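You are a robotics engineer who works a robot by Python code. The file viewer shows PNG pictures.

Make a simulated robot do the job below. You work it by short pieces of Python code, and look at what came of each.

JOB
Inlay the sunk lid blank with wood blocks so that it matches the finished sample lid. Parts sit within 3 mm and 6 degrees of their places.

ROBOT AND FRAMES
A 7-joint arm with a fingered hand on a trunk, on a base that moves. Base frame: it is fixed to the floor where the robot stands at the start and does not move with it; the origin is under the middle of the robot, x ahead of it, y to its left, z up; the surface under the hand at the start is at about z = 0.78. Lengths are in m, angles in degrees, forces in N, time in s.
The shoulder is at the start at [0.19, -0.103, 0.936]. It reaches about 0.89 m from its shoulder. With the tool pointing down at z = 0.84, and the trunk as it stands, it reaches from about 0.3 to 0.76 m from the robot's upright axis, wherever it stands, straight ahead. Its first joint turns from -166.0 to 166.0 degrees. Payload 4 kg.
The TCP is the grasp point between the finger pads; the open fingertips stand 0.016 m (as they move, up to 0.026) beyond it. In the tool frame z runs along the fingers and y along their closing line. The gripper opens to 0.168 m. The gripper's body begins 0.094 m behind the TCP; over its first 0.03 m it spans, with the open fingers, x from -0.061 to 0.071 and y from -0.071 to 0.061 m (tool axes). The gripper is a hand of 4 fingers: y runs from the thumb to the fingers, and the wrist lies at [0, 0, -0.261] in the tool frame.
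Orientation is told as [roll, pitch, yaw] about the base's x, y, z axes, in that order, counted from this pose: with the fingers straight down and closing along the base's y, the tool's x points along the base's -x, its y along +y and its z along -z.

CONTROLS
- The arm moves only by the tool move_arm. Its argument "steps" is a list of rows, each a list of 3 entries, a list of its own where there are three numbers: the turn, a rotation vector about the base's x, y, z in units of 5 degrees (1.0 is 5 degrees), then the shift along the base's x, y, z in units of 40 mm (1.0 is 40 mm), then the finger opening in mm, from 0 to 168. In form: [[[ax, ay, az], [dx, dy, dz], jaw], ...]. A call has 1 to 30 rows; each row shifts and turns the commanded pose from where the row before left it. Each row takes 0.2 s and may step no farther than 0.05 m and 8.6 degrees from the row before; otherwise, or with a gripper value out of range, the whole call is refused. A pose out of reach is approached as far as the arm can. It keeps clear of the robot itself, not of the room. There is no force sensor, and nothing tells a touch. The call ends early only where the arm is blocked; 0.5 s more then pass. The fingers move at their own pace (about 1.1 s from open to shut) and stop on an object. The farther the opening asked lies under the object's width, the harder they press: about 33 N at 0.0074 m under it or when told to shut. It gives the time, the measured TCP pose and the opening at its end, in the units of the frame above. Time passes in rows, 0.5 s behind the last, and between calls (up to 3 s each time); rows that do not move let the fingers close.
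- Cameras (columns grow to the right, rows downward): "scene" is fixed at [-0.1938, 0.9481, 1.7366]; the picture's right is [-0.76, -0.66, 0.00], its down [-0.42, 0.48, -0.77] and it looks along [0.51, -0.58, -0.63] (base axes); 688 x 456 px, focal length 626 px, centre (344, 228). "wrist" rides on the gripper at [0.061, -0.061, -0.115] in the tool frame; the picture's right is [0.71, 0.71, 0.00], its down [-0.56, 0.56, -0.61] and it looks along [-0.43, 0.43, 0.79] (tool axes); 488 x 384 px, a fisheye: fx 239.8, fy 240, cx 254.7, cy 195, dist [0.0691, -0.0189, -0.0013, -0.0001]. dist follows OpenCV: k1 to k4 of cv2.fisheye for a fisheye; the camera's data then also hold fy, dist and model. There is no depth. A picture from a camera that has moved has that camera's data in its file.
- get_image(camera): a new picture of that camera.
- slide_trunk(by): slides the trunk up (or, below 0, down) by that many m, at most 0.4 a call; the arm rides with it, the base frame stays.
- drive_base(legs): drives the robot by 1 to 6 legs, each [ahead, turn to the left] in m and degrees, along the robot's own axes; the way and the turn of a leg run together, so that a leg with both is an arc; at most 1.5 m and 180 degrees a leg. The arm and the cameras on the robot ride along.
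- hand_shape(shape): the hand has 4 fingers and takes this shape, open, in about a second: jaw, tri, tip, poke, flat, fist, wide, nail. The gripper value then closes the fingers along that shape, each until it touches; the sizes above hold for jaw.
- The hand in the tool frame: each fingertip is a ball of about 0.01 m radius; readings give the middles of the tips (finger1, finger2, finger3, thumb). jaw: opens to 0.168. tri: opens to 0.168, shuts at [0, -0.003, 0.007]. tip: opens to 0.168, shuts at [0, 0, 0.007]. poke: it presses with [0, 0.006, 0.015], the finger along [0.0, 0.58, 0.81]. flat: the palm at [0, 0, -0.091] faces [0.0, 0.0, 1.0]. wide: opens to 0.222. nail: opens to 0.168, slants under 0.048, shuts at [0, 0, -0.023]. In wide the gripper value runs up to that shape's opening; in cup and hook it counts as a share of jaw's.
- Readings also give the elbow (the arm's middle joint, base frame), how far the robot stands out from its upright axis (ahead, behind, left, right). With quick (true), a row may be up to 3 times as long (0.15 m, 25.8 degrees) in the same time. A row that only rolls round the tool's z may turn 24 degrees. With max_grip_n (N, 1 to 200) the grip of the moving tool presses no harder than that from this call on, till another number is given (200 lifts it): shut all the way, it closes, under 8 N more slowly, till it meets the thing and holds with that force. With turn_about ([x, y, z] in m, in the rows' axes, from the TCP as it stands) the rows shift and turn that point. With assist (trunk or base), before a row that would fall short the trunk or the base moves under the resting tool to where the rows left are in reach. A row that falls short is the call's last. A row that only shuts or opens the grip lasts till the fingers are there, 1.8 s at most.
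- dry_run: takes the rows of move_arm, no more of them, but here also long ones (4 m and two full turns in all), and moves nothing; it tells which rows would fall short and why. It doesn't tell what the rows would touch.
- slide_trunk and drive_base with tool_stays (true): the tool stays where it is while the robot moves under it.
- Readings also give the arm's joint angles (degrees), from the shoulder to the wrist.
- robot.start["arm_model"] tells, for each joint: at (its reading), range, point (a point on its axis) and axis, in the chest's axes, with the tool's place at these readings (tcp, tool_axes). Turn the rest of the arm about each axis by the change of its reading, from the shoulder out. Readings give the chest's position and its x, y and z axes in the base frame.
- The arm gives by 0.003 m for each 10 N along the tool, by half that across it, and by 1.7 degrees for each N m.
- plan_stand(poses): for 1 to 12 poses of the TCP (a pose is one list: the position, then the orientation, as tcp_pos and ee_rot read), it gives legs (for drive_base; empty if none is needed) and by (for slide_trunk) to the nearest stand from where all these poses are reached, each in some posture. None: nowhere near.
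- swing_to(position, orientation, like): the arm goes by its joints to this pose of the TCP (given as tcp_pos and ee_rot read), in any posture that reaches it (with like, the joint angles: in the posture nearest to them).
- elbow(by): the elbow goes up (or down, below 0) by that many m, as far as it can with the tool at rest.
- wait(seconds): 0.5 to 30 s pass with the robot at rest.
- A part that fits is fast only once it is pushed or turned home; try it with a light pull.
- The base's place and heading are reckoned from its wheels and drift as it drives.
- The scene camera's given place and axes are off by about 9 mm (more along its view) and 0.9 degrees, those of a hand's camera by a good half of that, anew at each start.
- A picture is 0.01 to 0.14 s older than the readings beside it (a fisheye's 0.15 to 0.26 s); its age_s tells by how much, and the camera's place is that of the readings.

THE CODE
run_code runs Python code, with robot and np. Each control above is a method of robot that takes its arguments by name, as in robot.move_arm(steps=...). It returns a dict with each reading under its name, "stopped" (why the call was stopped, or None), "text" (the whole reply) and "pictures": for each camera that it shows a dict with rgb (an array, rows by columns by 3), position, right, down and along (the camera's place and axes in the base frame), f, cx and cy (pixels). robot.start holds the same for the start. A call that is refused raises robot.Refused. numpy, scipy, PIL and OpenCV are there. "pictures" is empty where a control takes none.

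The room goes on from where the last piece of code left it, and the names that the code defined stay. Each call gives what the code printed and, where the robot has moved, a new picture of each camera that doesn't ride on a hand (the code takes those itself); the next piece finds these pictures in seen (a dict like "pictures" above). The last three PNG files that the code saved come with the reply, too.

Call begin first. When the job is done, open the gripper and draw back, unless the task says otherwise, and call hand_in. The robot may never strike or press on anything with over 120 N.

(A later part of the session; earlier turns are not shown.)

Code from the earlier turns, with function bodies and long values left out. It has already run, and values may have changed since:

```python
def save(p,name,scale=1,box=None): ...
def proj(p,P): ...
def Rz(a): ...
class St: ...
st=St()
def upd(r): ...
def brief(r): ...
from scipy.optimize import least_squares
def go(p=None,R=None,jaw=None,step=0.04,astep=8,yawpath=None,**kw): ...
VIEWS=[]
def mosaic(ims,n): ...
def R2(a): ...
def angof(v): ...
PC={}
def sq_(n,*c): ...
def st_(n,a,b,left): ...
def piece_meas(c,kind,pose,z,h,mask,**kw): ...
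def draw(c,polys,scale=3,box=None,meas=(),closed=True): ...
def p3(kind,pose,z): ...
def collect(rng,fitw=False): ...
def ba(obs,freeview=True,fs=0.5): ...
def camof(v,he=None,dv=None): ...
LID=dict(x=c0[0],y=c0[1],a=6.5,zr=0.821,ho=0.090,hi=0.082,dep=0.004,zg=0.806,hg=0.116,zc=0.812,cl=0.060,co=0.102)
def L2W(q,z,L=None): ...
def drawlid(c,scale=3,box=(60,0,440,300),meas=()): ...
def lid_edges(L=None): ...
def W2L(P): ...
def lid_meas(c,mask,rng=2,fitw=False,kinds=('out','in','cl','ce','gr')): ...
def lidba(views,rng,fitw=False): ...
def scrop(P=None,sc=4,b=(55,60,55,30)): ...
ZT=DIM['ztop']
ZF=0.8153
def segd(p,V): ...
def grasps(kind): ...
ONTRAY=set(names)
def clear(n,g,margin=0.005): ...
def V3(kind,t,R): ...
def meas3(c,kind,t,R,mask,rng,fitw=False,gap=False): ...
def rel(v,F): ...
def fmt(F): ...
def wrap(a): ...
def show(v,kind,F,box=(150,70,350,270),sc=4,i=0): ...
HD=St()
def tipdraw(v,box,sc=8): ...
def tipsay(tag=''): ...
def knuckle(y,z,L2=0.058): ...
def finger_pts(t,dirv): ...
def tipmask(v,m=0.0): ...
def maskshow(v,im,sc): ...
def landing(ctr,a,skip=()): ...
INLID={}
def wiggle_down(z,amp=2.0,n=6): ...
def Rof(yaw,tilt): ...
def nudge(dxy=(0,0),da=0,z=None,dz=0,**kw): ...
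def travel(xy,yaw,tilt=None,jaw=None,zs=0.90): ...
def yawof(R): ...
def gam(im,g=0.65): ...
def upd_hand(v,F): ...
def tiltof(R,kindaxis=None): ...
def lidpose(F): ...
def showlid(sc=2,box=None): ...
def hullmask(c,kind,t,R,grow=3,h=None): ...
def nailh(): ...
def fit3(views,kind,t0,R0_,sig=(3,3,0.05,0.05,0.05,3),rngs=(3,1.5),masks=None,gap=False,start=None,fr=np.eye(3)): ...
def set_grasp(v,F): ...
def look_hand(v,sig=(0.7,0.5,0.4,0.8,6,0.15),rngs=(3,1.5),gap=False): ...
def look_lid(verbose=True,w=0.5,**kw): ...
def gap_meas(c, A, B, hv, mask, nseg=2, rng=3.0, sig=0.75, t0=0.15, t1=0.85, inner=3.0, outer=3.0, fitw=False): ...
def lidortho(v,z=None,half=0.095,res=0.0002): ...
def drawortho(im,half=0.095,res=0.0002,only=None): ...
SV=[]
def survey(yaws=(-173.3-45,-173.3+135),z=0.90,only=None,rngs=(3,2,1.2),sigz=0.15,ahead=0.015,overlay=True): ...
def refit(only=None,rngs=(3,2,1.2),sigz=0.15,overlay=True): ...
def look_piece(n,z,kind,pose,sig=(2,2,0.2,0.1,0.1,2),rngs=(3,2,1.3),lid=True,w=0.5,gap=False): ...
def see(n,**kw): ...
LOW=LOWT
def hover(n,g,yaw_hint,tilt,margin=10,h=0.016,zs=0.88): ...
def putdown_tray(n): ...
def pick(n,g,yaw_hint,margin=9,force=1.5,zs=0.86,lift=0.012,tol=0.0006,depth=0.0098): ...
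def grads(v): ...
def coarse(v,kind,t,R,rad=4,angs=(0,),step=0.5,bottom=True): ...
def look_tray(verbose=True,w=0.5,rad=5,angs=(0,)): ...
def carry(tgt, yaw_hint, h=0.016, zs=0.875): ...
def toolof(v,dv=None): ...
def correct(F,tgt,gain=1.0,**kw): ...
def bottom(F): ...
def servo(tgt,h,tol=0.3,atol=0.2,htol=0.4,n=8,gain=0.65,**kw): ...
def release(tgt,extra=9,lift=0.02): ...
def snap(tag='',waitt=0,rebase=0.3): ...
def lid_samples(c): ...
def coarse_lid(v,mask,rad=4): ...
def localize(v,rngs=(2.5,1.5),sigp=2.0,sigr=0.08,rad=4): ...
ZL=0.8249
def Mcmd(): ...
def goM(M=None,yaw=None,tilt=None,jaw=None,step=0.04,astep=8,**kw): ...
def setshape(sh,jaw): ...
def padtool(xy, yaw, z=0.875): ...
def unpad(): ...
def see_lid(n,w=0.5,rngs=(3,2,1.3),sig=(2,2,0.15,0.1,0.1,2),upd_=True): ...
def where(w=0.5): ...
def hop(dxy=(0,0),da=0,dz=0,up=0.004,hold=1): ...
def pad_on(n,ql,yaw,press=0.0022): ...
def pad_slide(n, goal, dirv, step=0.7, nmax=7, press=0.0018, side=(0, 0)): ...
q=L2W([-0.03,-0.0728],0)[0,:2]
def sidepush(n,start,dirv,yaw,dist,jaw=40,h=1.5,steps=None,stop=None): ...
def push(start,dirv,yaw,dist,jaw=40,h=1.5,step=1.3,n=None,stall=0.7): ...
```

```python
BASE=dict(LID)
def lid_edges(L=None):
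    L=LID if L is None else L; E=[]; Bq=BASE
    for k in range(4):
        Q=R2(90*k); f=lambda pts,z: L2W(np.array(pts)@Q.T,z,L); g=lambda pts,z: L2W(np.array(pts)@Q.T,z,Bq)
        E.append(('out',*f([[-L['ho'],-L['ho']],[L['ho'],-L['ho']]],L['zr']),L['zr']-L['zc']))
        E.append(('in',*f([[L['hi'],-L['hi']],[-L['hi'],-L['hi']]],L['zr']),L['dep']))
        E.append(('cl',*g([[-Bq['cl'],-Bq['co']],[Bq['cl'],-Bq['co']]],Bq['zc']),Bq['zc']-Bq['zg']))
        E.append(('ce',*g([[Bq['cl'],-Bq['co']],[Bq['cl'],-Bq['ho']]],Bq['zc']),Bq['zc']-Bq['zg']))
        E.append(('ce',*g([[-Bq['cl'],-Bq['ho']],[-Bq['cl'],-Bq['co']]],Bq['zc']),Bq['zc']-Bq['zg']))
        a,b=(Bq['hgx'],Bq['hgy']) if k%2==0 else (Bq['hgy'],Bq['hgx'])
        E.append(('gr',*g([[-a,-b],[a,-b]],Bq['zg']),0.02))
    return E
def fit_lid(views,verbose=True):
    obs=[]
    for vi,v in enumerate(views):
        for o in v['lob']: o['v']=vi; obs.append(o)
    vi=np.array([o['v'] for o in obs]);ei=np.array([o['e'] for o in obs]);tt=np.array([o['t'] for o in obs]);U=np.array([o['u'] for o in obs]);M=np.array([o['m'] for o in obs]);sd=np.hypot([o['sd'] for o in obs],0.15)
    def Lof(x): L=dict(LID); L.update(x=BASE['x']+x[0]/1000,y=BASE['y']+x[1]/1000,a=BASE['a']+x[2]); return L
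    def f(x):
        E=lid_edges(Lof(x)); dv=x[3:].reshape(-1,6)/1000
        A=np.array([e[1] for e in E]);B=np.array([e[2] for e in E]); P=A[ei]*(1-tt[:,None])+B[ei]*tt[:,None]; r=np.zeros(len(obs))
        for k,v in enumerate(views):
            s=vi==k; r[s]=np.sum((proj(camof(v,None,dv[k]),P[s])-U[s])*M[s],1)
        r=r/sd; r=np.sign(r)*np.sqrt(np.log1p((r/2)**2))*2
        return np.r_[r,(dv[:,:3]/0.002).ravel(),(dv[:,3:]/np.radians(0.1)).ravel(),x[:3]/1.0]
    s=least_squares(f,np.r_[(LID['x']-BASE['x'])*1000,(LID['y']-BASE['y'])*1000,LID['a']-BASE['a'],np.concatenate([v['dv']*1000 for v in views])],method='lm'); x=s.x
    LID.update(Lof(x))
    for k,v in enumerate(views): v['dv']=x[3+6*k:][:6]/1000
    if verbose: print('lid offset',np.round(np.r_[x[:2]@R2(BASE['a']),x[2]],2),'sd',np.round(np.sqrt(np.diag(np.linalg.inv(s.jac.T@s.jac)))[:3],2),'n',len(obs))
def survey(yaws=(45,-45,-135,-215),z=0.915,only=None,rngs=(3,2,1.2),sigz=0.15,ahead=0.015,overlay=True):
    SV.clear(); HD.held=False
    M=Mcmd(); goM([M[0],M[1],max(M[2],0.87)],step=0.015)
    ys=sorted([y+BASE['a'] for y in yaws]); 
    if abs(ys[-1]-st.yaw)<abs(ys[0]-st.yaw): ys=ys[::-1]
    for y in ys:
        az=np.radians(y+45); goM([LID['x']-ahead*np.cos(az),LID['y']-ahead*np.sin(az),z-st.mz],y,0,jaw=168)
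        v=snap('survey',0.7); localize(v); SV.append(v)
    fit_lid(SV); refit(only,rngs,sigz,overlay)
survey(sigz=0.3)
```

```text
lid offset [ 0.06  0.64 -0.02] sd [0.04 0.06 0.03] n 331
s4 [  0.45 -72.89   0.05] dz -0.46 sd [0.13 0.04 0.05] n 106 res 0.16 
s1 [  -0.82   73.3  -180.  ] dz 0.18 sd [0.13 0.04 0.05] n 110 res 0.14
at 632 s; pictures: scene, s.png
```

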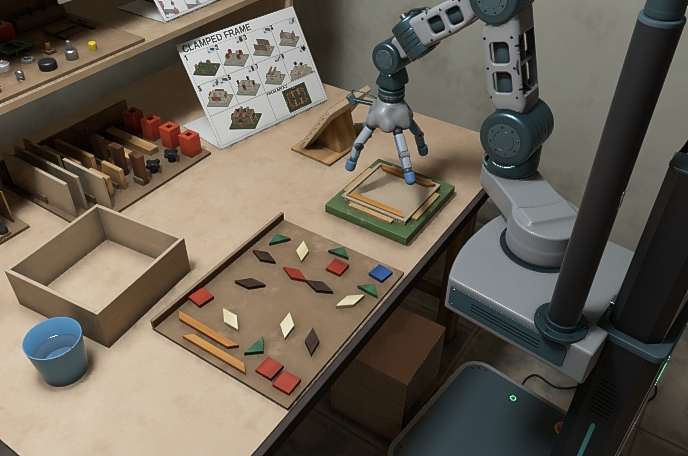

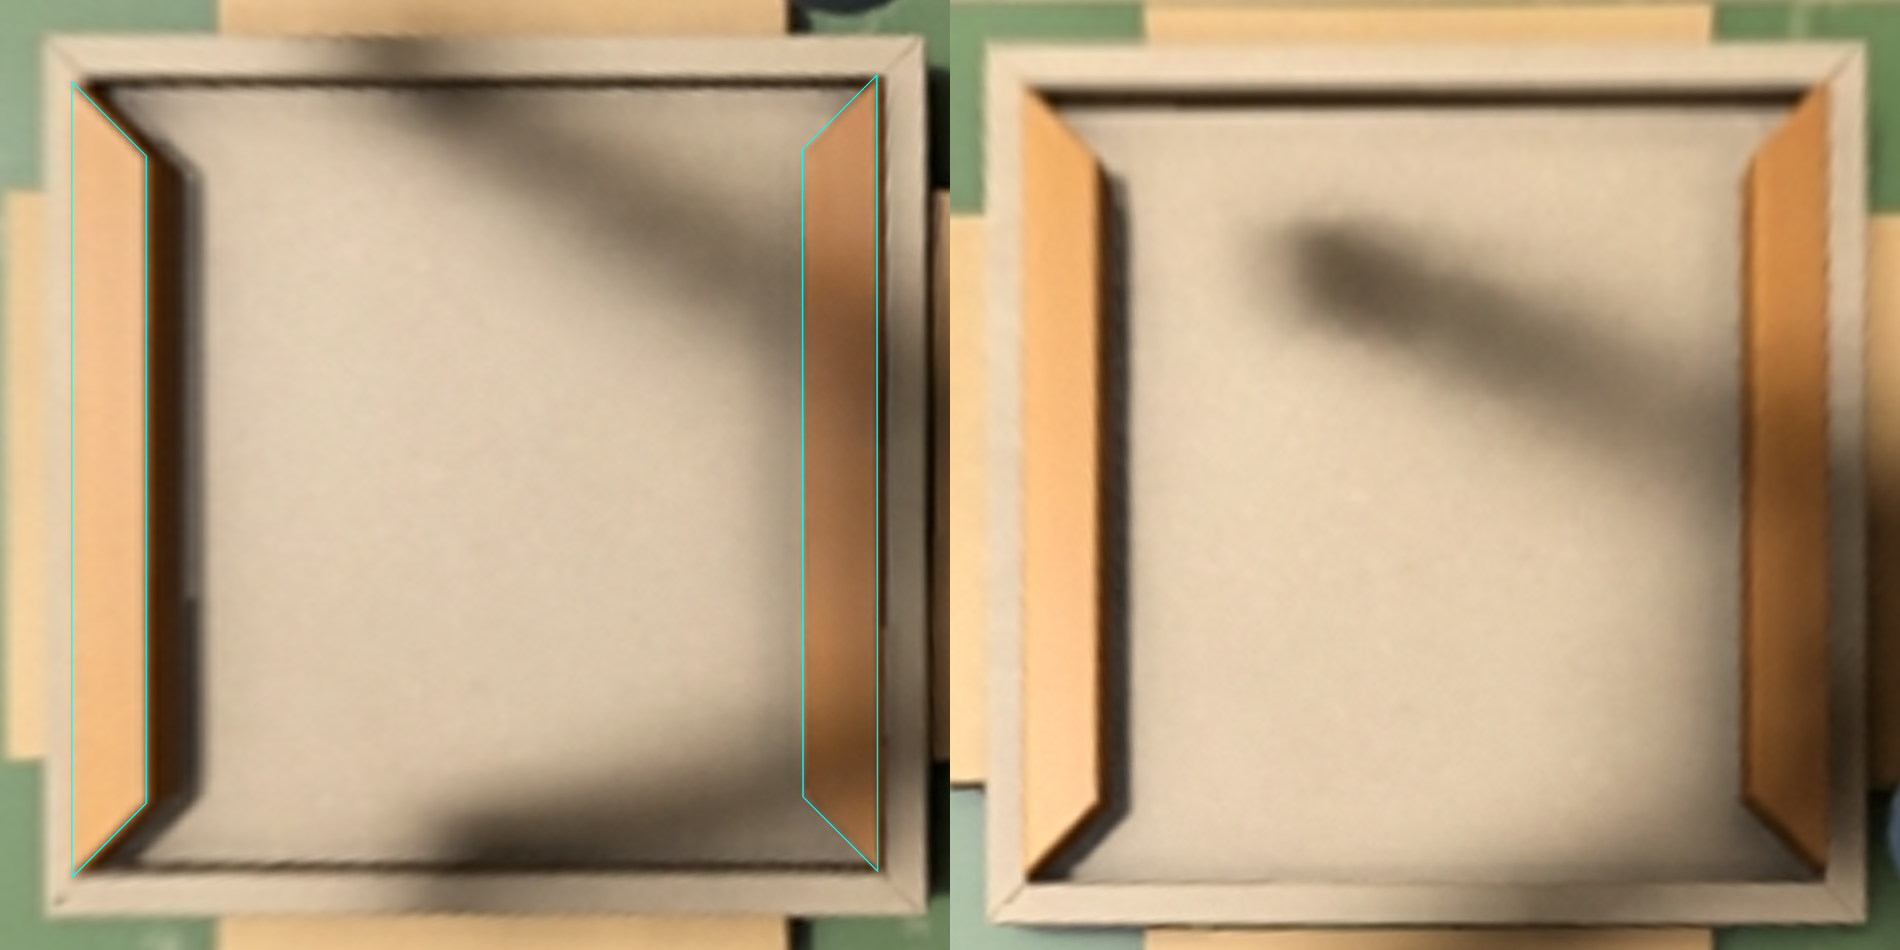

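```python
def thumbtool(xy,yaw,jaw=130,z=0.865):
    m=np.array([0,-(jaw/2+9.6)/1000,0.0068])
    M=Mcmd(); goM([M[0],M[1],max(M[2],z)],step=0.015)
    goM(np.r_[xy,z]-Rof(yaw,0)@(m-st.m),yaw,0,jaw); st.m=m
def untool(): st.m=np.array([0,0,st.mz])
def tpush(n,start,dirv,dist,jaw=130,zm=0.0125,hint=None,step=1.3,stall=1.3,flip=False):
    dl=np.array(dirv,float); dl/=np.linalg.norm(dl); d=R2(LID['a'])@dl; q=L2W(np.array(start)/1000,0)[0,:2]; HD.held=False
    yaw=angof(d)-90; yaw=-85+wrap(yaw+85) if hint is None else hint+wrap(yaw-hint)
    thumbtool(q,yaw,jaw); nudge(z=ZL+0.016,step=0.015); M=where()
    nudge(q-M[:2],dz=(ZF+zm)-M[2],step=0.006); M0=where(); s=(W2L(M0)[0]*1000-start)@dl
    print('yaw',yaw,'start',round(s,1),'z',round((M0[2]-ZF)*1000,1),HD.v['tips'][3],HD.v['rot'])
    while s<dist-0.3:
        ds=min(step,dist-s) if dist-s<5.3 else dist-s-3.9; ds=max(ds,1.1); nudge(d*ds/1000,step=0.003); s+=ds; F=see_lid(n); act=(W2L(HD.M)[0]*1000-start)@dl
        print('     cmd %.1f act %.1f'%(s,act),HD.v['tips'][3])
        if s-act>stall: break
    save(showlid(),'a.png')
    nudge(-d*0.003); nudge(dz=0.016,step=0.008); untool()
def see_lid(n,w=0.5,rngs=(3,2,1.3),sig=(2,2,0.15,0.1,0.1,2),upd_=True):
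    v=snap('see_'+n,w,rebase=0); localize(v); k,po=INLID[n]
    F=fit3(v,k,np.r_[po[:2],ZL],Rz(po[2]),sig=sig,rngs=rngs,gap=True); HD.v,HD.F,HD.kind=v,F,k
    p,R=toolof(v); HD.M=p+R@st.m
    if upd_: INLID[n][1]=F['pose'].copy()
    print(n,np.round(lidpose(F),2),'sd',np.round(F['sd'][[0,1,5]],2),'n',F['n'],'| M',np.round(W2L(HD.M)[0]*1000,1),'z %.1f'%((HD.M[2]-ZL)*1000),'loc',len(v['lob']),v['rot'])
    return F
tpush('s4',(0,-50),(0,-1),7.5)
survey(yaws=(45,-135),sigz=0.3)
```

```text
yaw -173.34935541951876 start 0.9 z 11.6 [-0.0003, -0.0758, 0.0073] [  -0.2    0.  -173.4]
s4 [  2.36 -72.57  -0.15] sd [0.16 0.04 0.07] n 22 | M [  0.1 -52.4] z 3.5 loc 24 [  -0.4    0.  -173.3]
     cmd 3.6 act 2.4 [0.0001, -0.0763, 0.0062]
s4 [  2.59 -72.62  -0.1 ] sd [0.16 0.05 0.07] n 17 | M [  0.1 -53.5] z 3.9 loc 25 [  -0.5    0.  -173.3]
     cmd 4.9 act 3.5 [0.0005, -0.0733, 0.0074]
lid offset [ 0.05  0.5  -0.07] sd [0.05 0.13 0.04] n 169
s4 [  0.48 -72.77   0.13] dz -0.19 sd [0.18 0.05 0.07] n 55 res 0.13 
s1 [  -0.99   73.23 -179.92] dz 0.05 sd [0.18 0.04 0.06] n 55 res 0.11
at 649 s; pictures: scene, a.png, s.png
```

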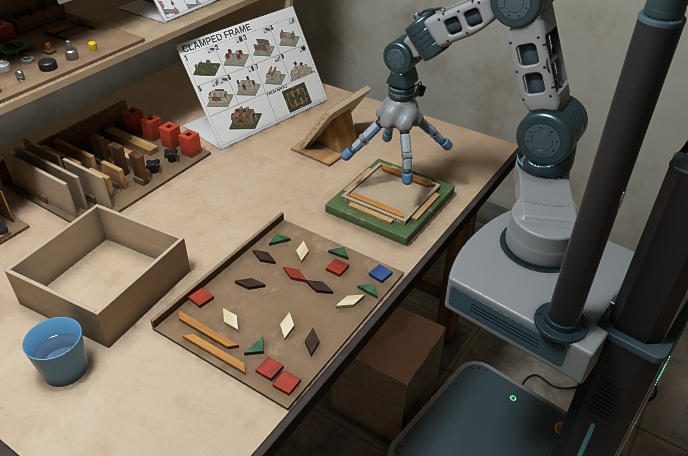

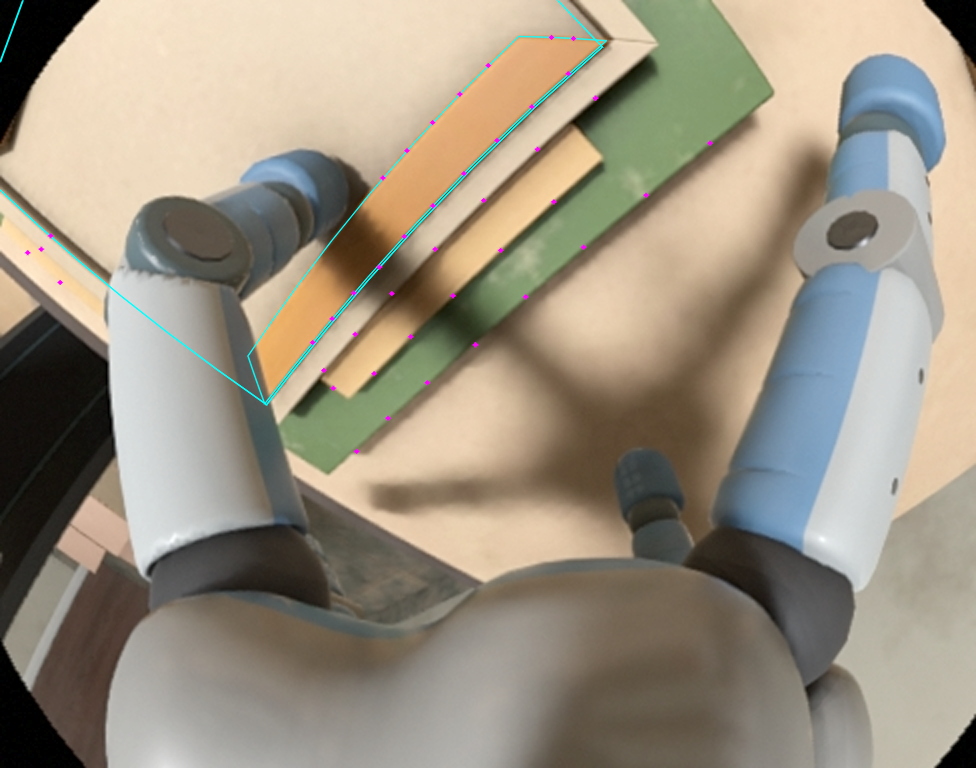

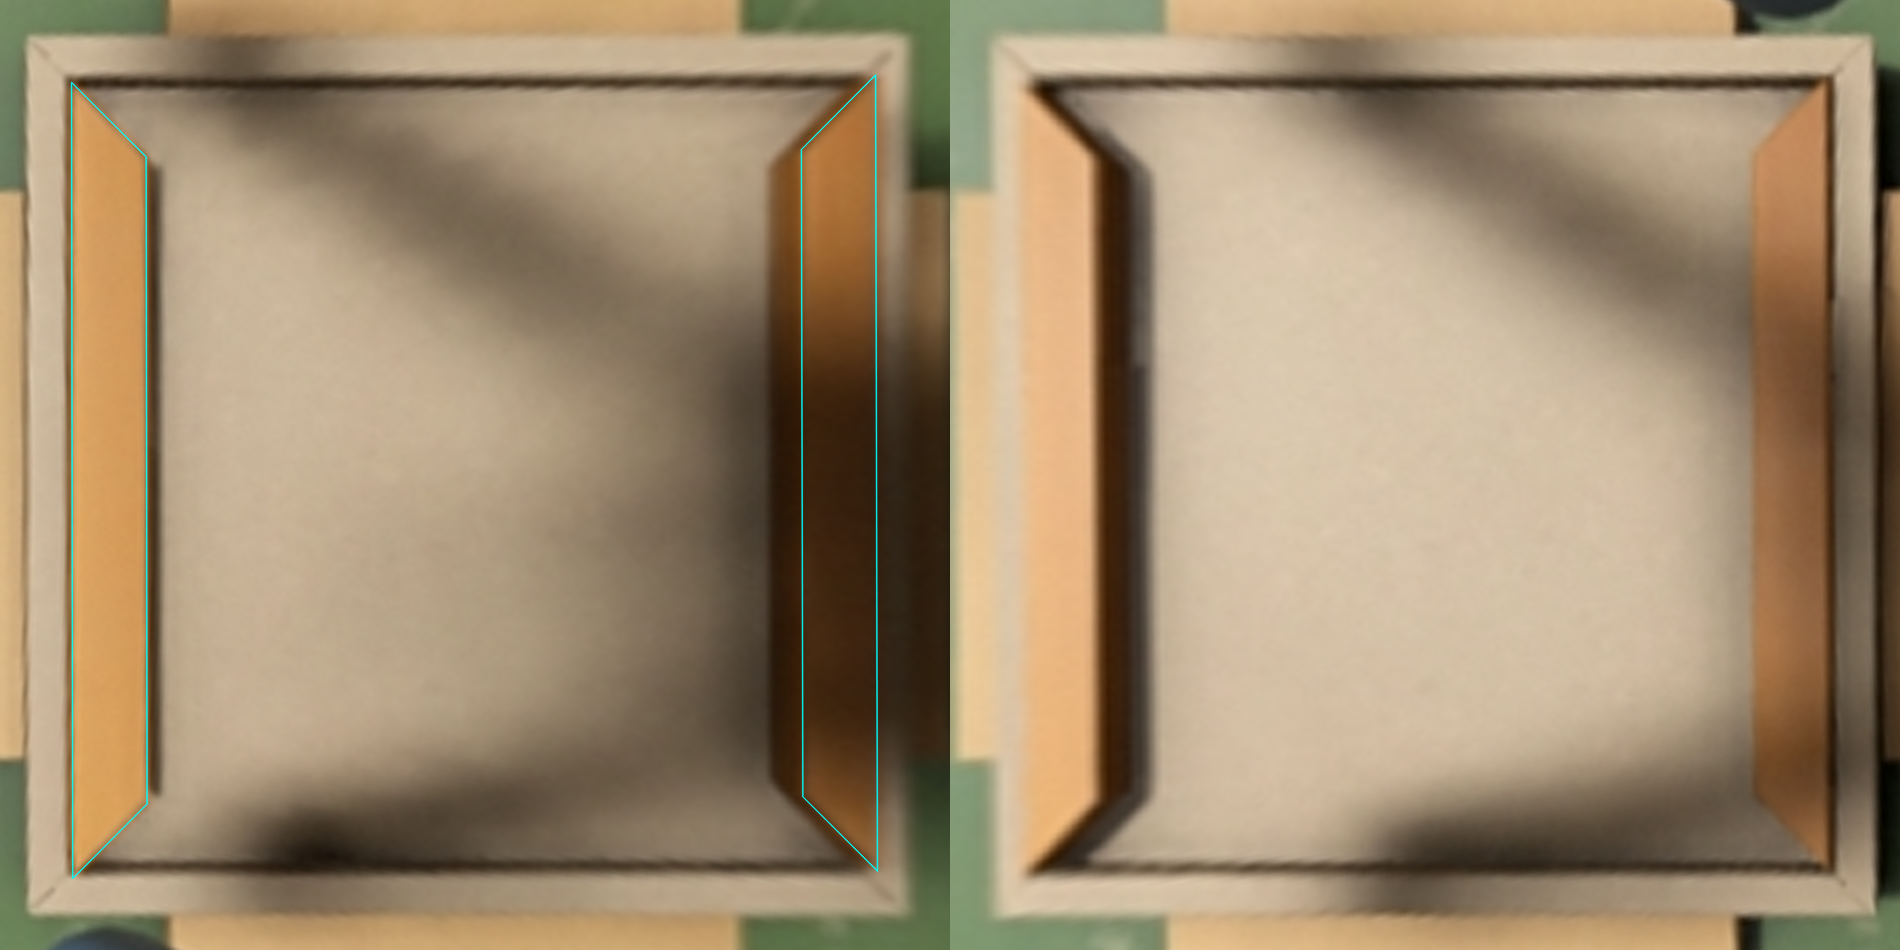

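```python
def see(n,rad=5,angs=(0,),w=0.5):
    v=snap('see_'+n,w); kind,pose=PC[n]; t,R=np.r_[pose[:2],ZT],Rz(pose[2])
    F=fit3(v,kind,t,R,sig=(4,4,0.3,0.05,0.05,4),rngs=(2.5,1.5),start=coarse(v,kind,t,R,rad,angs)); PC[n][1]=F['pose'].copy(); HD.v,HD.F=v,F
    print(n,np.round(PC[n][1]*[1000,1000,1],1),fmt(F)); return F
def putdown_tray(n):
    nudge(z=ZT-0.009+LOW+0.004,step=0.01); v=snap('down',0.5); F=look_hand(v); nudge(z=ZT-0.0082+LOW,step=0.003)
    PC[n][1]=F['pose'].copy(); go(jaw=HD.open); HD.held=False; upd(robot.wait(seconds=0.5)); nudge(dz=0.02,step=0.01); ONTRAY.add(n); see(n)
goM(Mcmd(),jaw=36)
ok=pick('c3',grasps('di')[0],-40,zs=0.88)
if ok:
    nudge(dz=0.005); nudge([0.0,-0.052],step=0.015); putdown_tray('c3')
```

```text
tray dx [-1.58  0.04 -0.12 -0.   -0.   -0.36] sd [0.23 0.08 0.38 0.05 0.05 0.17] n 18 res 0.06 | err [-1.37  0.11] -0.31 depth -7.61 cmd -7.28
tray dx [ 0.26  0.45 -0.25  0.   -0.   -0.23] sd [0.23 0.07 0.33 0.05 0.05 0.16] n 18 res 0.06 | err [-0.28  0.51] -0.54 depth 6.38 cmd 6.58
tray dx [ 0.12  0.58 -0.23  0.   -0.   -0.12] sd [0.24 0.07 0.35 0.05 0.05 0.16] n 18 res 0.10 | err [-0.29  0.33] 0.07 depth 6.46 cmd 6.58
tray dx [ 0.69 -0.16 -0.68 -0.   -0.01  0.25] sd [0.24 0.07 0.36 0.05 0.05 0.16] n 14 res 0.11 | err [-0.58 -0.66] 0.44 depth 7.87 cmd 9.07
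closed w 21.9 f2 [-0.5 22.1  7. ] th [ -0.2 -20.2   7.1] side [119.7   0.2  -7.8] z 0.8074 0.8057
in hand [-0.05  0.9  11.22]
lifted dx [-0.07 -0.12  0.05  0.1   0.96 -0.05] sd [0.16 0.16 0.33 0.77 0.81 0.12] n 15 res 0.06
lifted w 21.8 f2 [-0.5 22.1  7. ] th [ -0.2 -20.2   7.1] side [117.4   0.1  -7.1] z 0.8174 0.8176
OK
c3 [532.6 395.9 163.7] dx [-0.22 -0.73 -0.06  0.   -0.   -0.46] sd [0.19 0.06 0.26 0.05 0.05 0.15] n 18 res 0.08
at 676 s; pictures: scene, a.png
```

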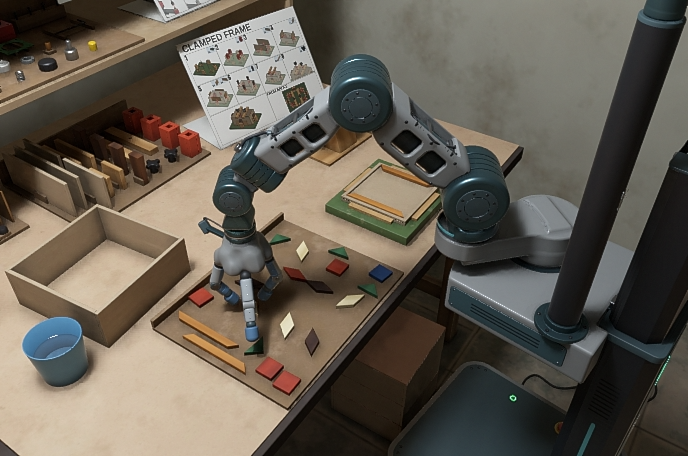

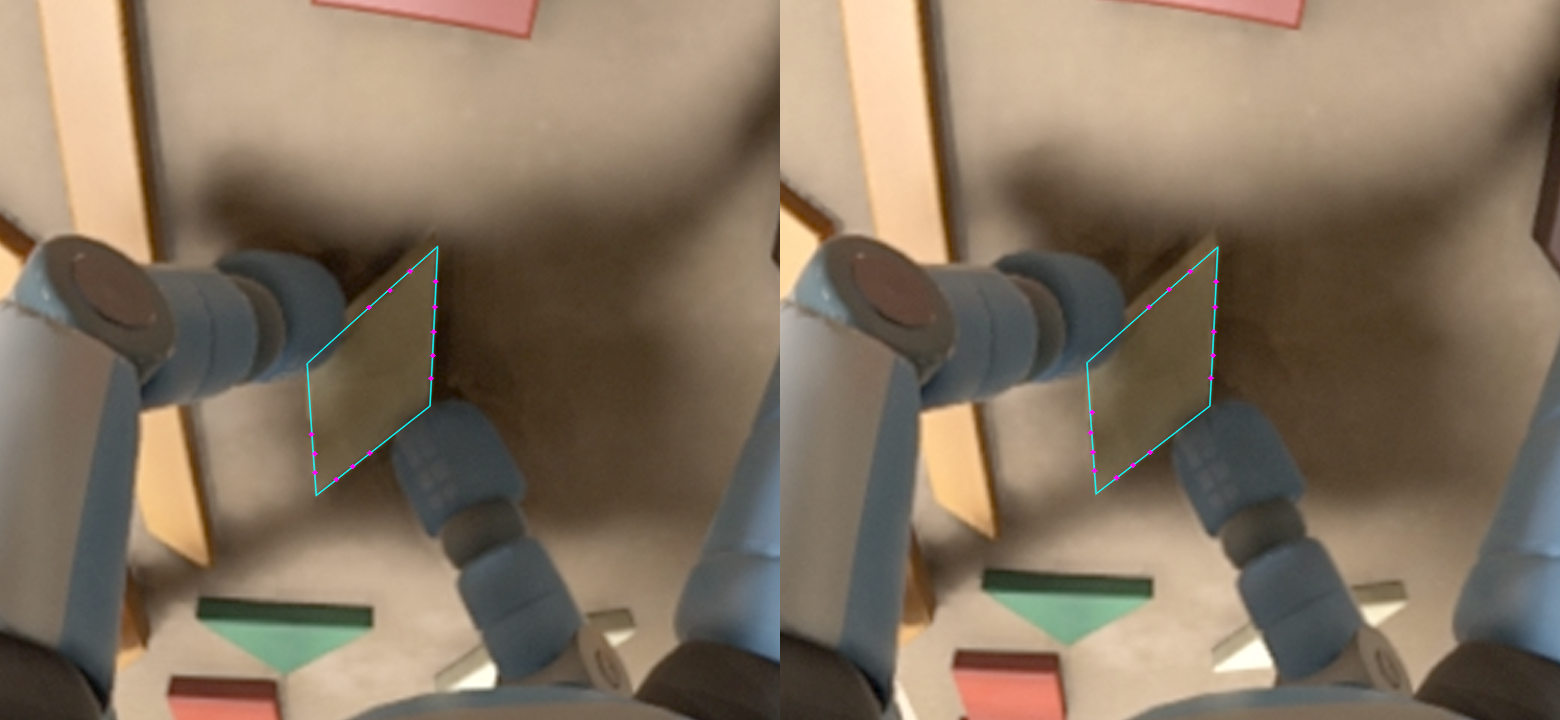

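```python
po=PC['s2'][1].copy()
padtool(po[:2],-150,z=0.86); nudge(z=ZT+0.0102+0.006,step=0.015); brief(st.r); v=snap('pad',0.5)
nudge(z=ZT+0.0102-0.0025,step=0.003); v=snap('pad',0.5,rebase=0); print(v['tips'],v['rot'])
nudge(R2(po[2])@[0,-0.020],step=0.005); v=snap('pad',0.5,rebase=0); print(v['tips'],v['rot'])
nudge(dz=0.01,step=0.005); unpad(); goM([0.52,0.47,0.89],-170); setshape('tip',100)
PC['s2'][1][:2]+=R2(po[2])@[0,-0.018]
F=see('s2',rad=6,angs=(-6,-4,-2,0,2,4,6)); a=gam(show(HD.v,'st',F,(0,0,488,384),2)); F=see('s3'); save(a,'a.png')
```

```text
t 686.1 tcp [0.441, 0.4368, 0.8081] rot [-0.2, -4.1, -150.2] w 0.032 j [-52.4, 0.5, 40.4, 103.2, -2.1, 40.0, 113.5] stop None
[[0.1257, -0.0002, -0.0139], [0.0, 0.0261, -0.0235], [-0.1249, -0.0001, -0.013], [-0.0002, -0.0254, -0.0226]] [  -0.1   -3.7 -150.2]
[[0.1233, 0.0, -0.0123], [0.0, 0.0261, -0.0235], [-0.1249, -0.0001, -0.013], [-0.0002, -0.0254, -0.0226]] [   0.    -3.2 -150.2]
s2 [548.1 489.7   8.3] dx [-3.22  7.23 -0.29  0.    0.    1.82] sd [0.19 0.07 0.27 0.05 0.05 0.06] n 28 res 0.12
s3 [ 491.1  522.  -173.1] dx [-1.25  0.05 -0.1  -0.    0.   -0.21] sd [0.21 0.1  0.3  0.05 0.05 0.13] n 13 res 0.16
at 698 s; pictures: scene, a.png
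```

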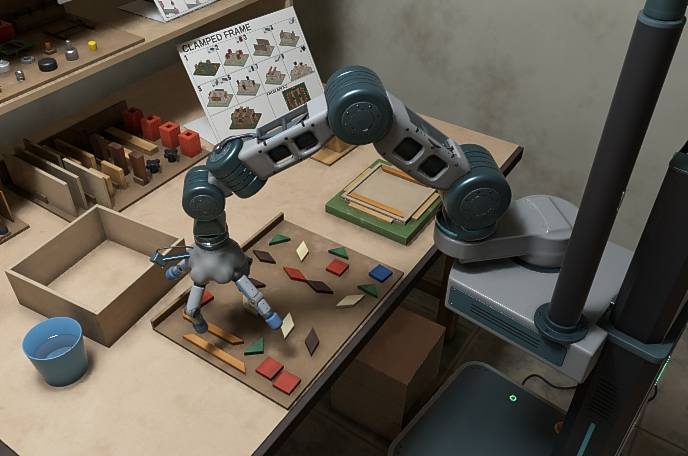

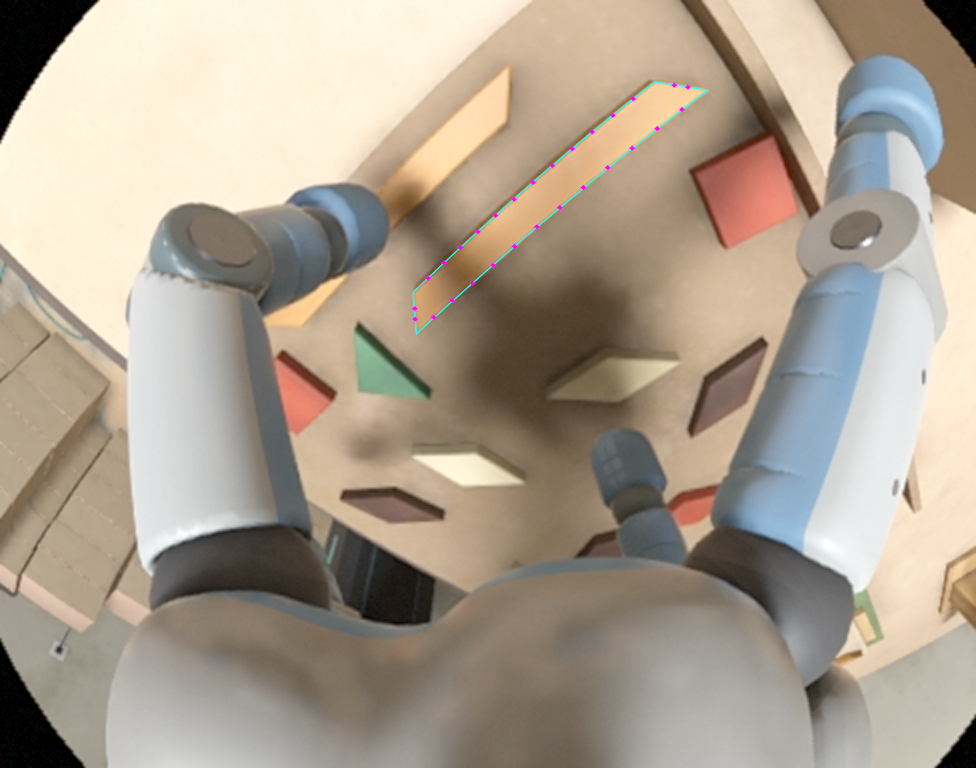

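```python
po=PC['s2'][1].copy()
padtool(po[:2]+R2(po[2])@[0,0.002],-150,z=0.86); nudge(z=ZT+0.0102+0.006,step=0.015); v=snap('pad',0.5)
nudge(z=ZT+0.0102-0.003,step=0.003)
nudge(R2(po[2])@[0,-0.013],step=0.002); v=snap('pad',0.5,rebase=0); print(v['tips'],v['rot'])
nudge(dz=0.01,step=0.005); unpad(); goM([0.52,0.47,0.89],-170); setshape('tip',100)
PC['s2'][1][:2]+=R2(po[2])@[0,-0.008]
F=see('s2',rad=7,angs=(-6,-4,-2,0,2,4,6)); a=gam(show(HD.v,'st',F,(0,0,488,384),2)); save(a,'a.png')
print(clear('s2',grasps('st')[0]),clear('s3',grasps('st')[0]))
```

```text
[[0.1221, 0.0001, -0.0114], [-0.0001, 0.0258, -0.024], [-0.124, -0.0002, -0.0129], [0.0003, -0.0252, -0.0228]] [  -0.1   -2.9 -150.2]
s2 [547.8 489.5   8.2] dx [-1.52  7.78 -0.22  0.    0.   -0.14] sd [0.5  0.12 0.29 0.05 0.05 0.06] n 26 res 0.11
([(np.float64(-3.4), 's3'), (np.float64(44.0), 's3')], [[0.425, 0.472], [0.671, 0.507]]) ([(np.float64(-2.2), 's2'), (np.float64(45.2), 's2')], [[0.614, 0.537], [0.368, 0.507]])
at 718 s; pictures: scene, a.png
```

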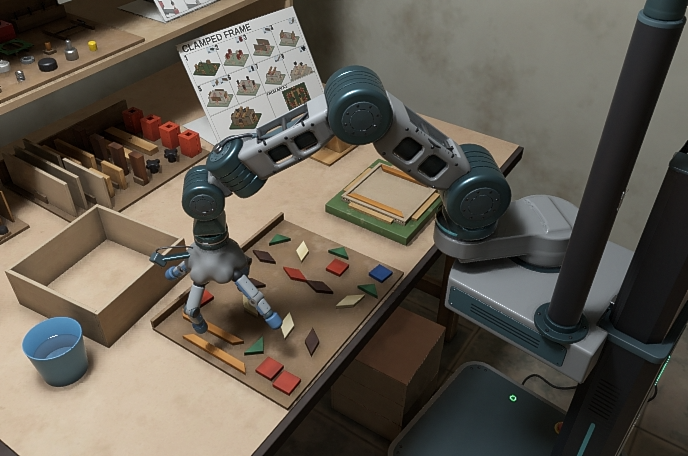

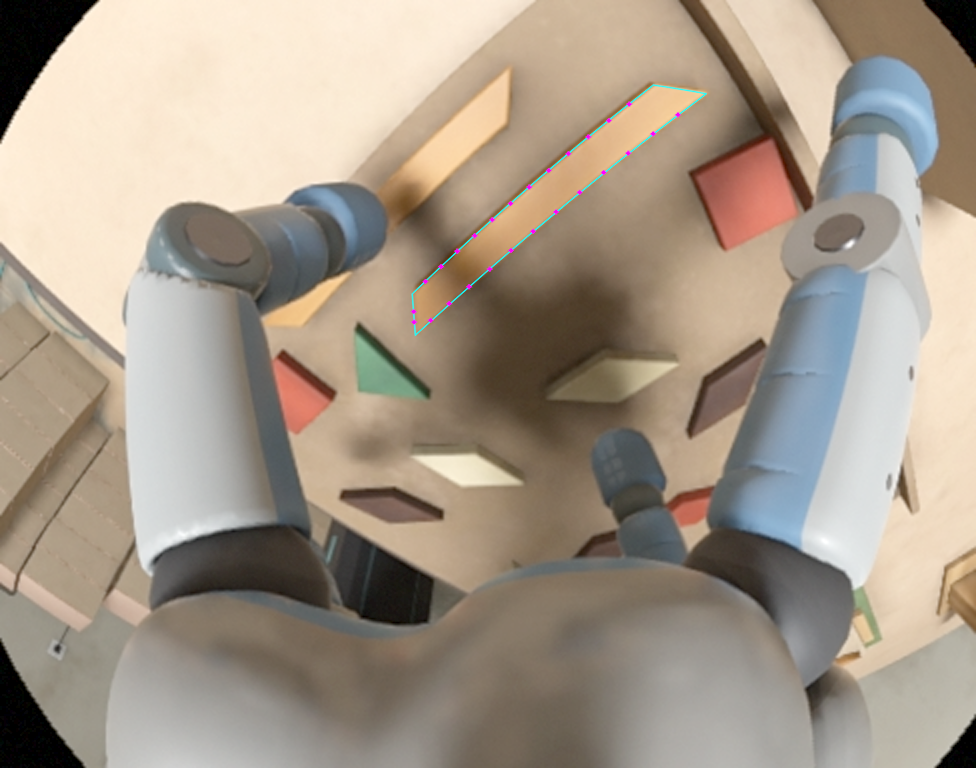

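```python
ok=pick('s2',grasps('st')[1],-170,margin=6.5,zs=0.87,depth=0.0103)
if ok:
    carry((73.2,0.3,90),-83); F=look_lid(); save(showlid(),'b.png')
```

```text
tray dx [ 0.76 -0.25  0.24 -0.   -0.   -0.04] sd [0.14 0.1  0.23 0.05 0.05 0.06] n 23 res 0.04 | err [ 0.53 -0.25] -0.08 depth -6.17 cmd -6.65
tray dx [ 0.02  0.48 -0.03 -0.   -0.01 -0.02] sd [0.13 0.11 0.24 0.05 0.05 0.06] n 22 res 0.10 | err [0.18 0.2 ] -0.1 depth 7.16 cmd 6.91
tray dx [ 0.04 -1.93  0.16 -0.    0.    0.29] sd [0.15 0.2  0.42 0.05 0.05 0.07] n 17 res 0.05 | err [-0.02 -1.06] 0.21 depth 9.11 cmd 9.51
closed w 12.8 f2 [ 0.2 16.3  7.2] th [ -0.4 -13.4   5.2] side [120.9  -0.1  -9. ] z 0.8071 0.8052
in hand [-0.17  1.03  9.99]
lifted dx [-0.08 -0.37 -0.13 -0.12  0.04 -0.01] sd [0.15 0.18 0.36 0.63 0.32 0.15] n 16 res 0.08
lifted w 11.8 f2 [ 0.  16.5  7.1] th [ -0.4 -13.4   5.2] side [120.9  -0.1  -9. ] z 0.8168 0.8171
OK
yaw -83.61523257133672 [8.4, 0.8, 24.5, 120.4, -0.1, 35.1, -15.5] 0.0118
lid: loc n32 sd[0.11 0.11 0.12] dv[ 0.4 -0.   0.9] | dx [ 0.21 -0.13 -0.35 -1.39 -0.31 -0.07] sd [0.21 0.19 0.36 0.68 0.32 0.15] n 17 res 0.12 
   pose [73.78 -0.94 90.09] bottom 16.36 tilts [-0.1  1.4] nail 17.20 w 0.0118 rot [  0.1   0.1 -83.4]
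at 736 s; pictures: scene, a.png, b.png
```

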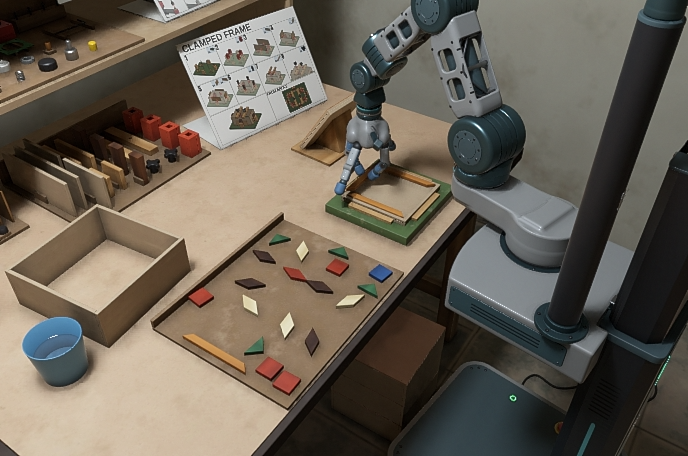

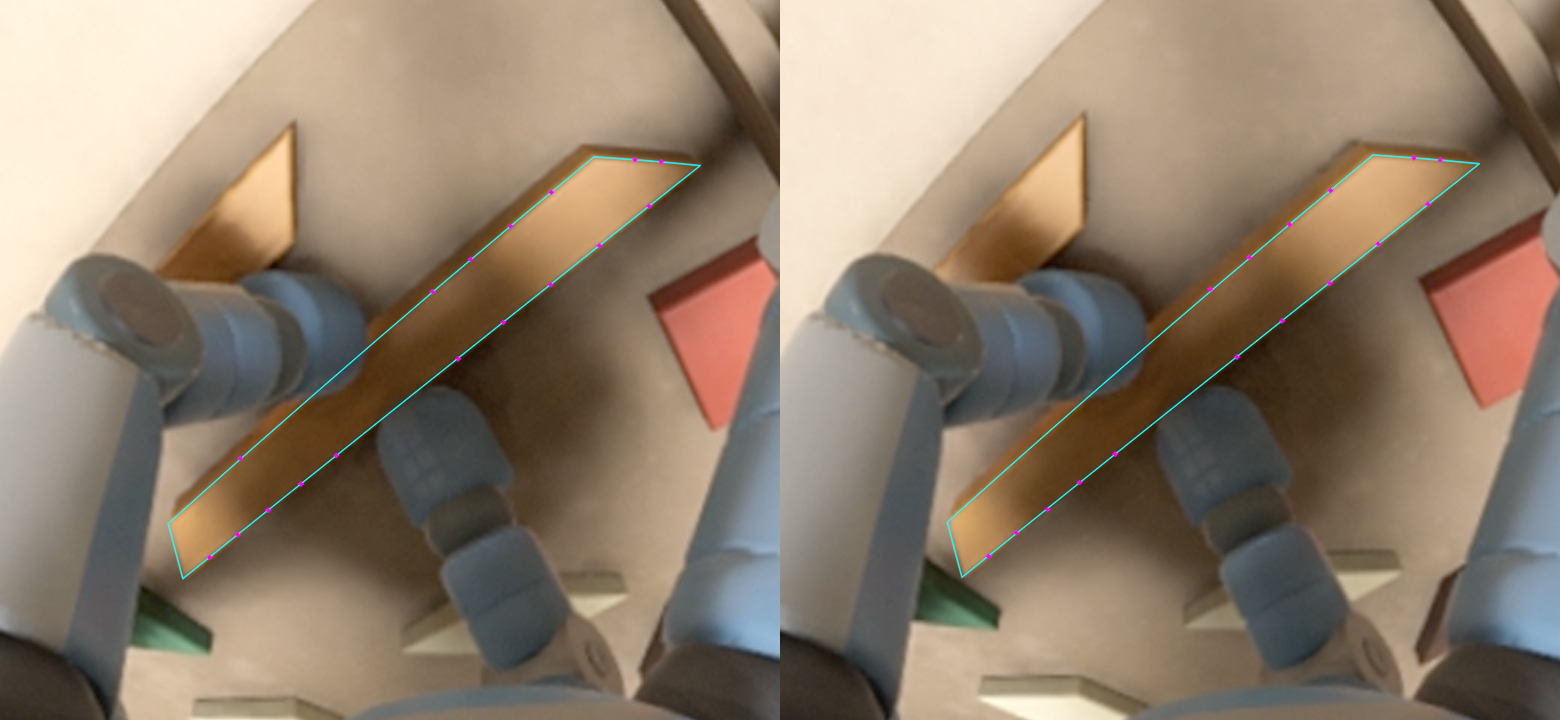

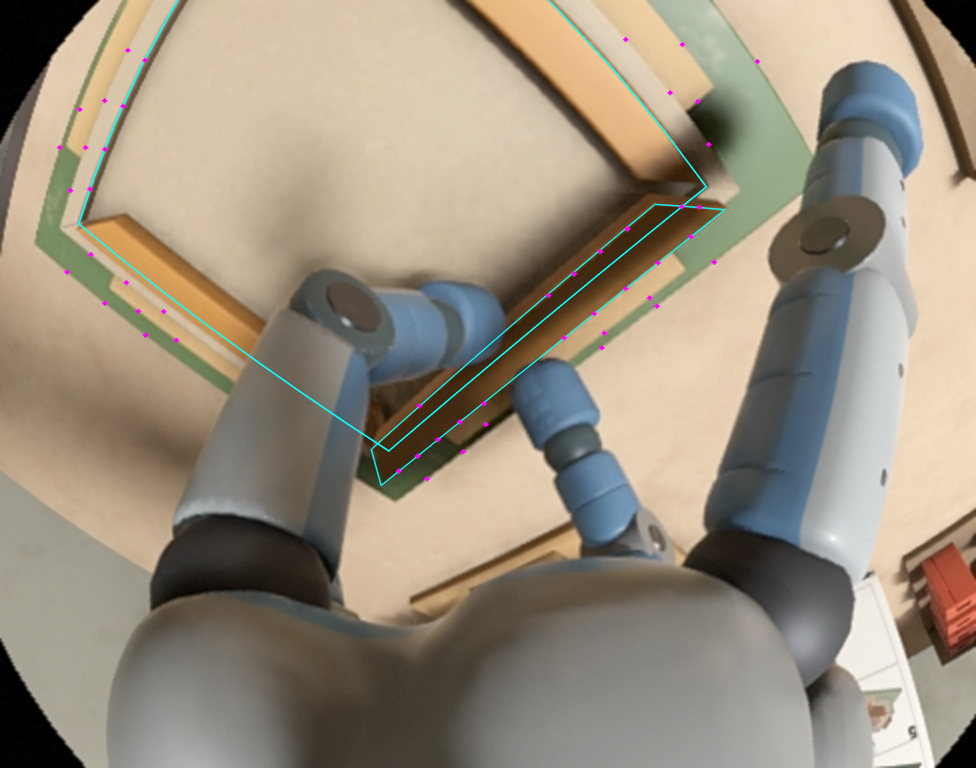

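```python
def look_lid(verbose=True,w=0.5,**kw):
    v=snap('place_'+HD.n,w,rebase=0.0); localize(v); F=look_hand(v,**kw); upd_hand(v,F); HD.v,HD.F=v,F
    if verbose: report(F)
    return F
def report(F,tgt=None):
    lp=lidpose(F)
    if tgt is not None: lp=lp-np.array(tgt); lp[2]=wrap(lp[2])
    print('  %s'%('err' if tgt is not None else 'pose'),np.round(lp,2),'nail %.1f bot %.1f'%(nailh(),bottom(F)),'tilt',np.round(tiltof(F['R']),1),'| loc n%d r%.2f'%(len(HD.v['lob']),HD.v['lres']),np.round(HD.v['dv'][:3]*1000,1),'| fit',np.round(F['x'],1),'n%d r%.2f'%(F['n'],F['res']),'w %.1f'%(st.r['gripper_width']*1000))
def corr_vec(F,tgt):
    lp=lidpose(F); e=R2(LID['a'])@(np.array(tgt[:2])-lp[:2])/1000; ea=wrap(tgt[2]-lp[2])
    p,R=toolof(HD.v); M=p+R@st.m; r_=F['t'][:2]-M[:2]
    return e-(R2(ea)@r_-r_),ea
def sane(F):
    t=np.array(HD.v['tips']); gap=(t[1,1]-t[3,1])*1000
    ok=len(HD.v['lob'])>=10 and HD.v['lres']<0.35 and F['n']>=6 and F['res']<0.35 and gap>HD.g[2]*1000+11
    if not ok: print('  NOT SANE gap',gap)
    return ok
def servo(tgt,h,tol=0.3,atol=0.25,htol=0.5,n=12,first=True,up=0.004,**kw):
    k=0
    for i in range(n):
        F=look_lid(verbose=False,**kw); report(F,tgt)
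        if not sane(F): return False
        e,ea=corr_vec(F,tgt); eh=(h-nailh())/1000; lp=lidpose(F)
        if np.hypot(*(lp[:2]-tgt[:2]))<tol and abs(ea)<atol and abs(eh)<htol/1000: return True
        if i==n-1: break
        big=np.linalg.norm(e)>0.001 or abs(eh)>0.0015
        g=1.0 if (big or (i==0 and first)) else 0.5
        hop(e*g,ea*(1.0 if i==0 else 0.6),eh*(1 if abs(eh)>0.0012 else 0.6),up=max(up+min(eh,0)*0,0.003) if eh>-0.003 else -eh)
    return False
ok=servo((73.3,0.3,90),11.5,tol=0.5,atol=0.2,htol=1)
if ok:
    nudge(dz=(7.4-nailh())/1000,step=0.0025); F=look_lid(); save(showlid(),'b.png')
```

```text
err [ 0.51 -1.21  0.09] nail 17.2 bot 16.4 tilt [-0.1  1.4] | loc n32 r0.16 [0.5 0.  1. ] | fit [ 0.2 -0.1 -0.4 -1.4 -0.3 -0.1] n17 r0.11 w 11.8
  err [-0.03 -0.    0.11] nail 11.2 bot 10.5 tilt [-0.5  0.9] | loc n31 r0.18 [ 0.9 -0.5  0.8] | fit [-0.  -0.2 -0.3 -0.9 -0.7 -0.1] n17 r0.25 w 11.7
  pose [72.46  1.4  90.2 ] nail 7.4 bot 6.8 tilt [-0.2  0.2] | loc n28 r0.17 [ 0.1 -0.8  1. ] | fit [-1.5 -0.4 -0.1 -0.2 -0.3  0. ] n14 r0.10 w 11.7
at 739 s; pictures: scene, b.png
```

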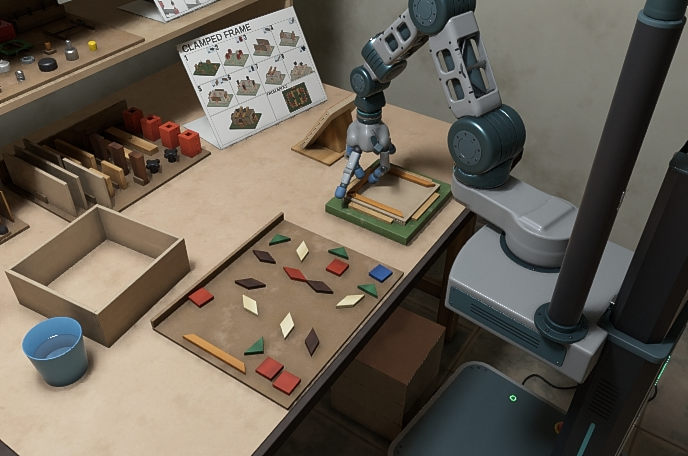

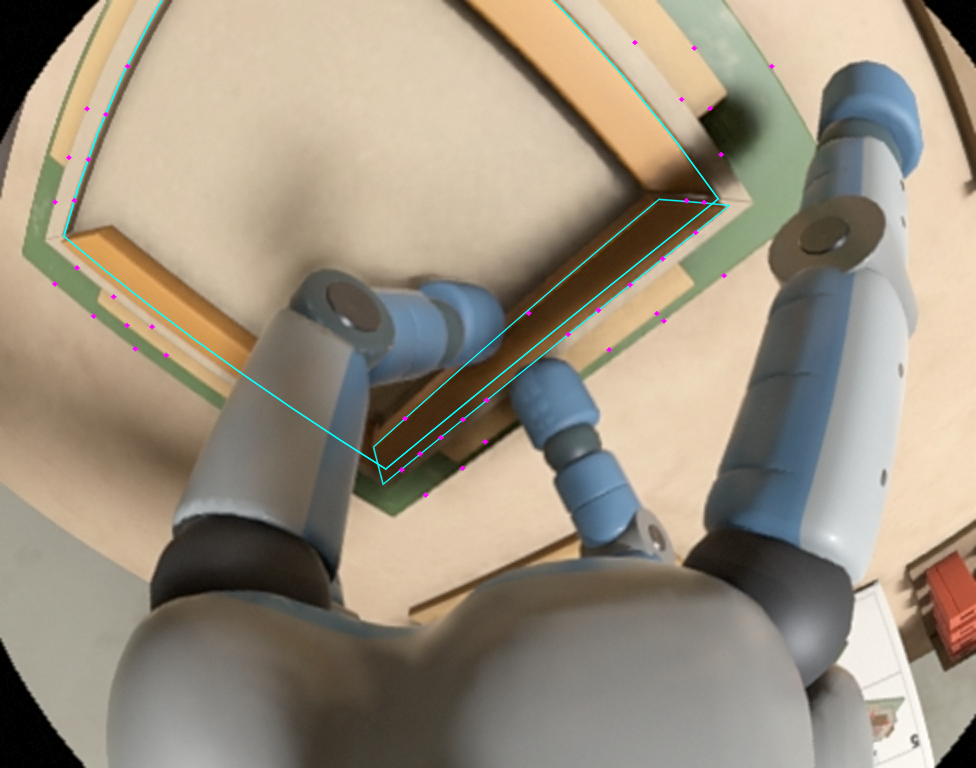

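```python
pv=[x for x in VIEWS if x['tag']=='place_s2']
ims=[]
for x in pv[-3:]:
    p,R=toolof(x); ims.append(gam(draw(camof(x),[V3('st',p+R@HD.t0,R@HD.R0)],8,(300,75,380,135)),0.45))
for x in pv[-3:]:
    p,R=toolof(x); ims.append(gam(draw(camof(x),[V3('st',p+R@HD.t0,R@HD.R0)],8,(165,195,245,255)),0.45))
save(mosaic(ims,3),'a.png')
HD.x=np.zeros(6); F=look_hand(pv[-1],sig=(0.15,0.3,0.3,0.8,2,0.15),rngs=(1.5,1.5)); report(F)
```

```text
pose [72.52 -0.13 90.17] nail 7.4 bot 6.7 tilt [-0.2  0.4] | loc n28 r0.17 [ 0.1 -0.8  1. ] | fit [ 0.  -0.3 -0.2 -0.4 -0.4 -0. ] n11 r0.09 w 11.7
at 739 s; pictures: a.png
```

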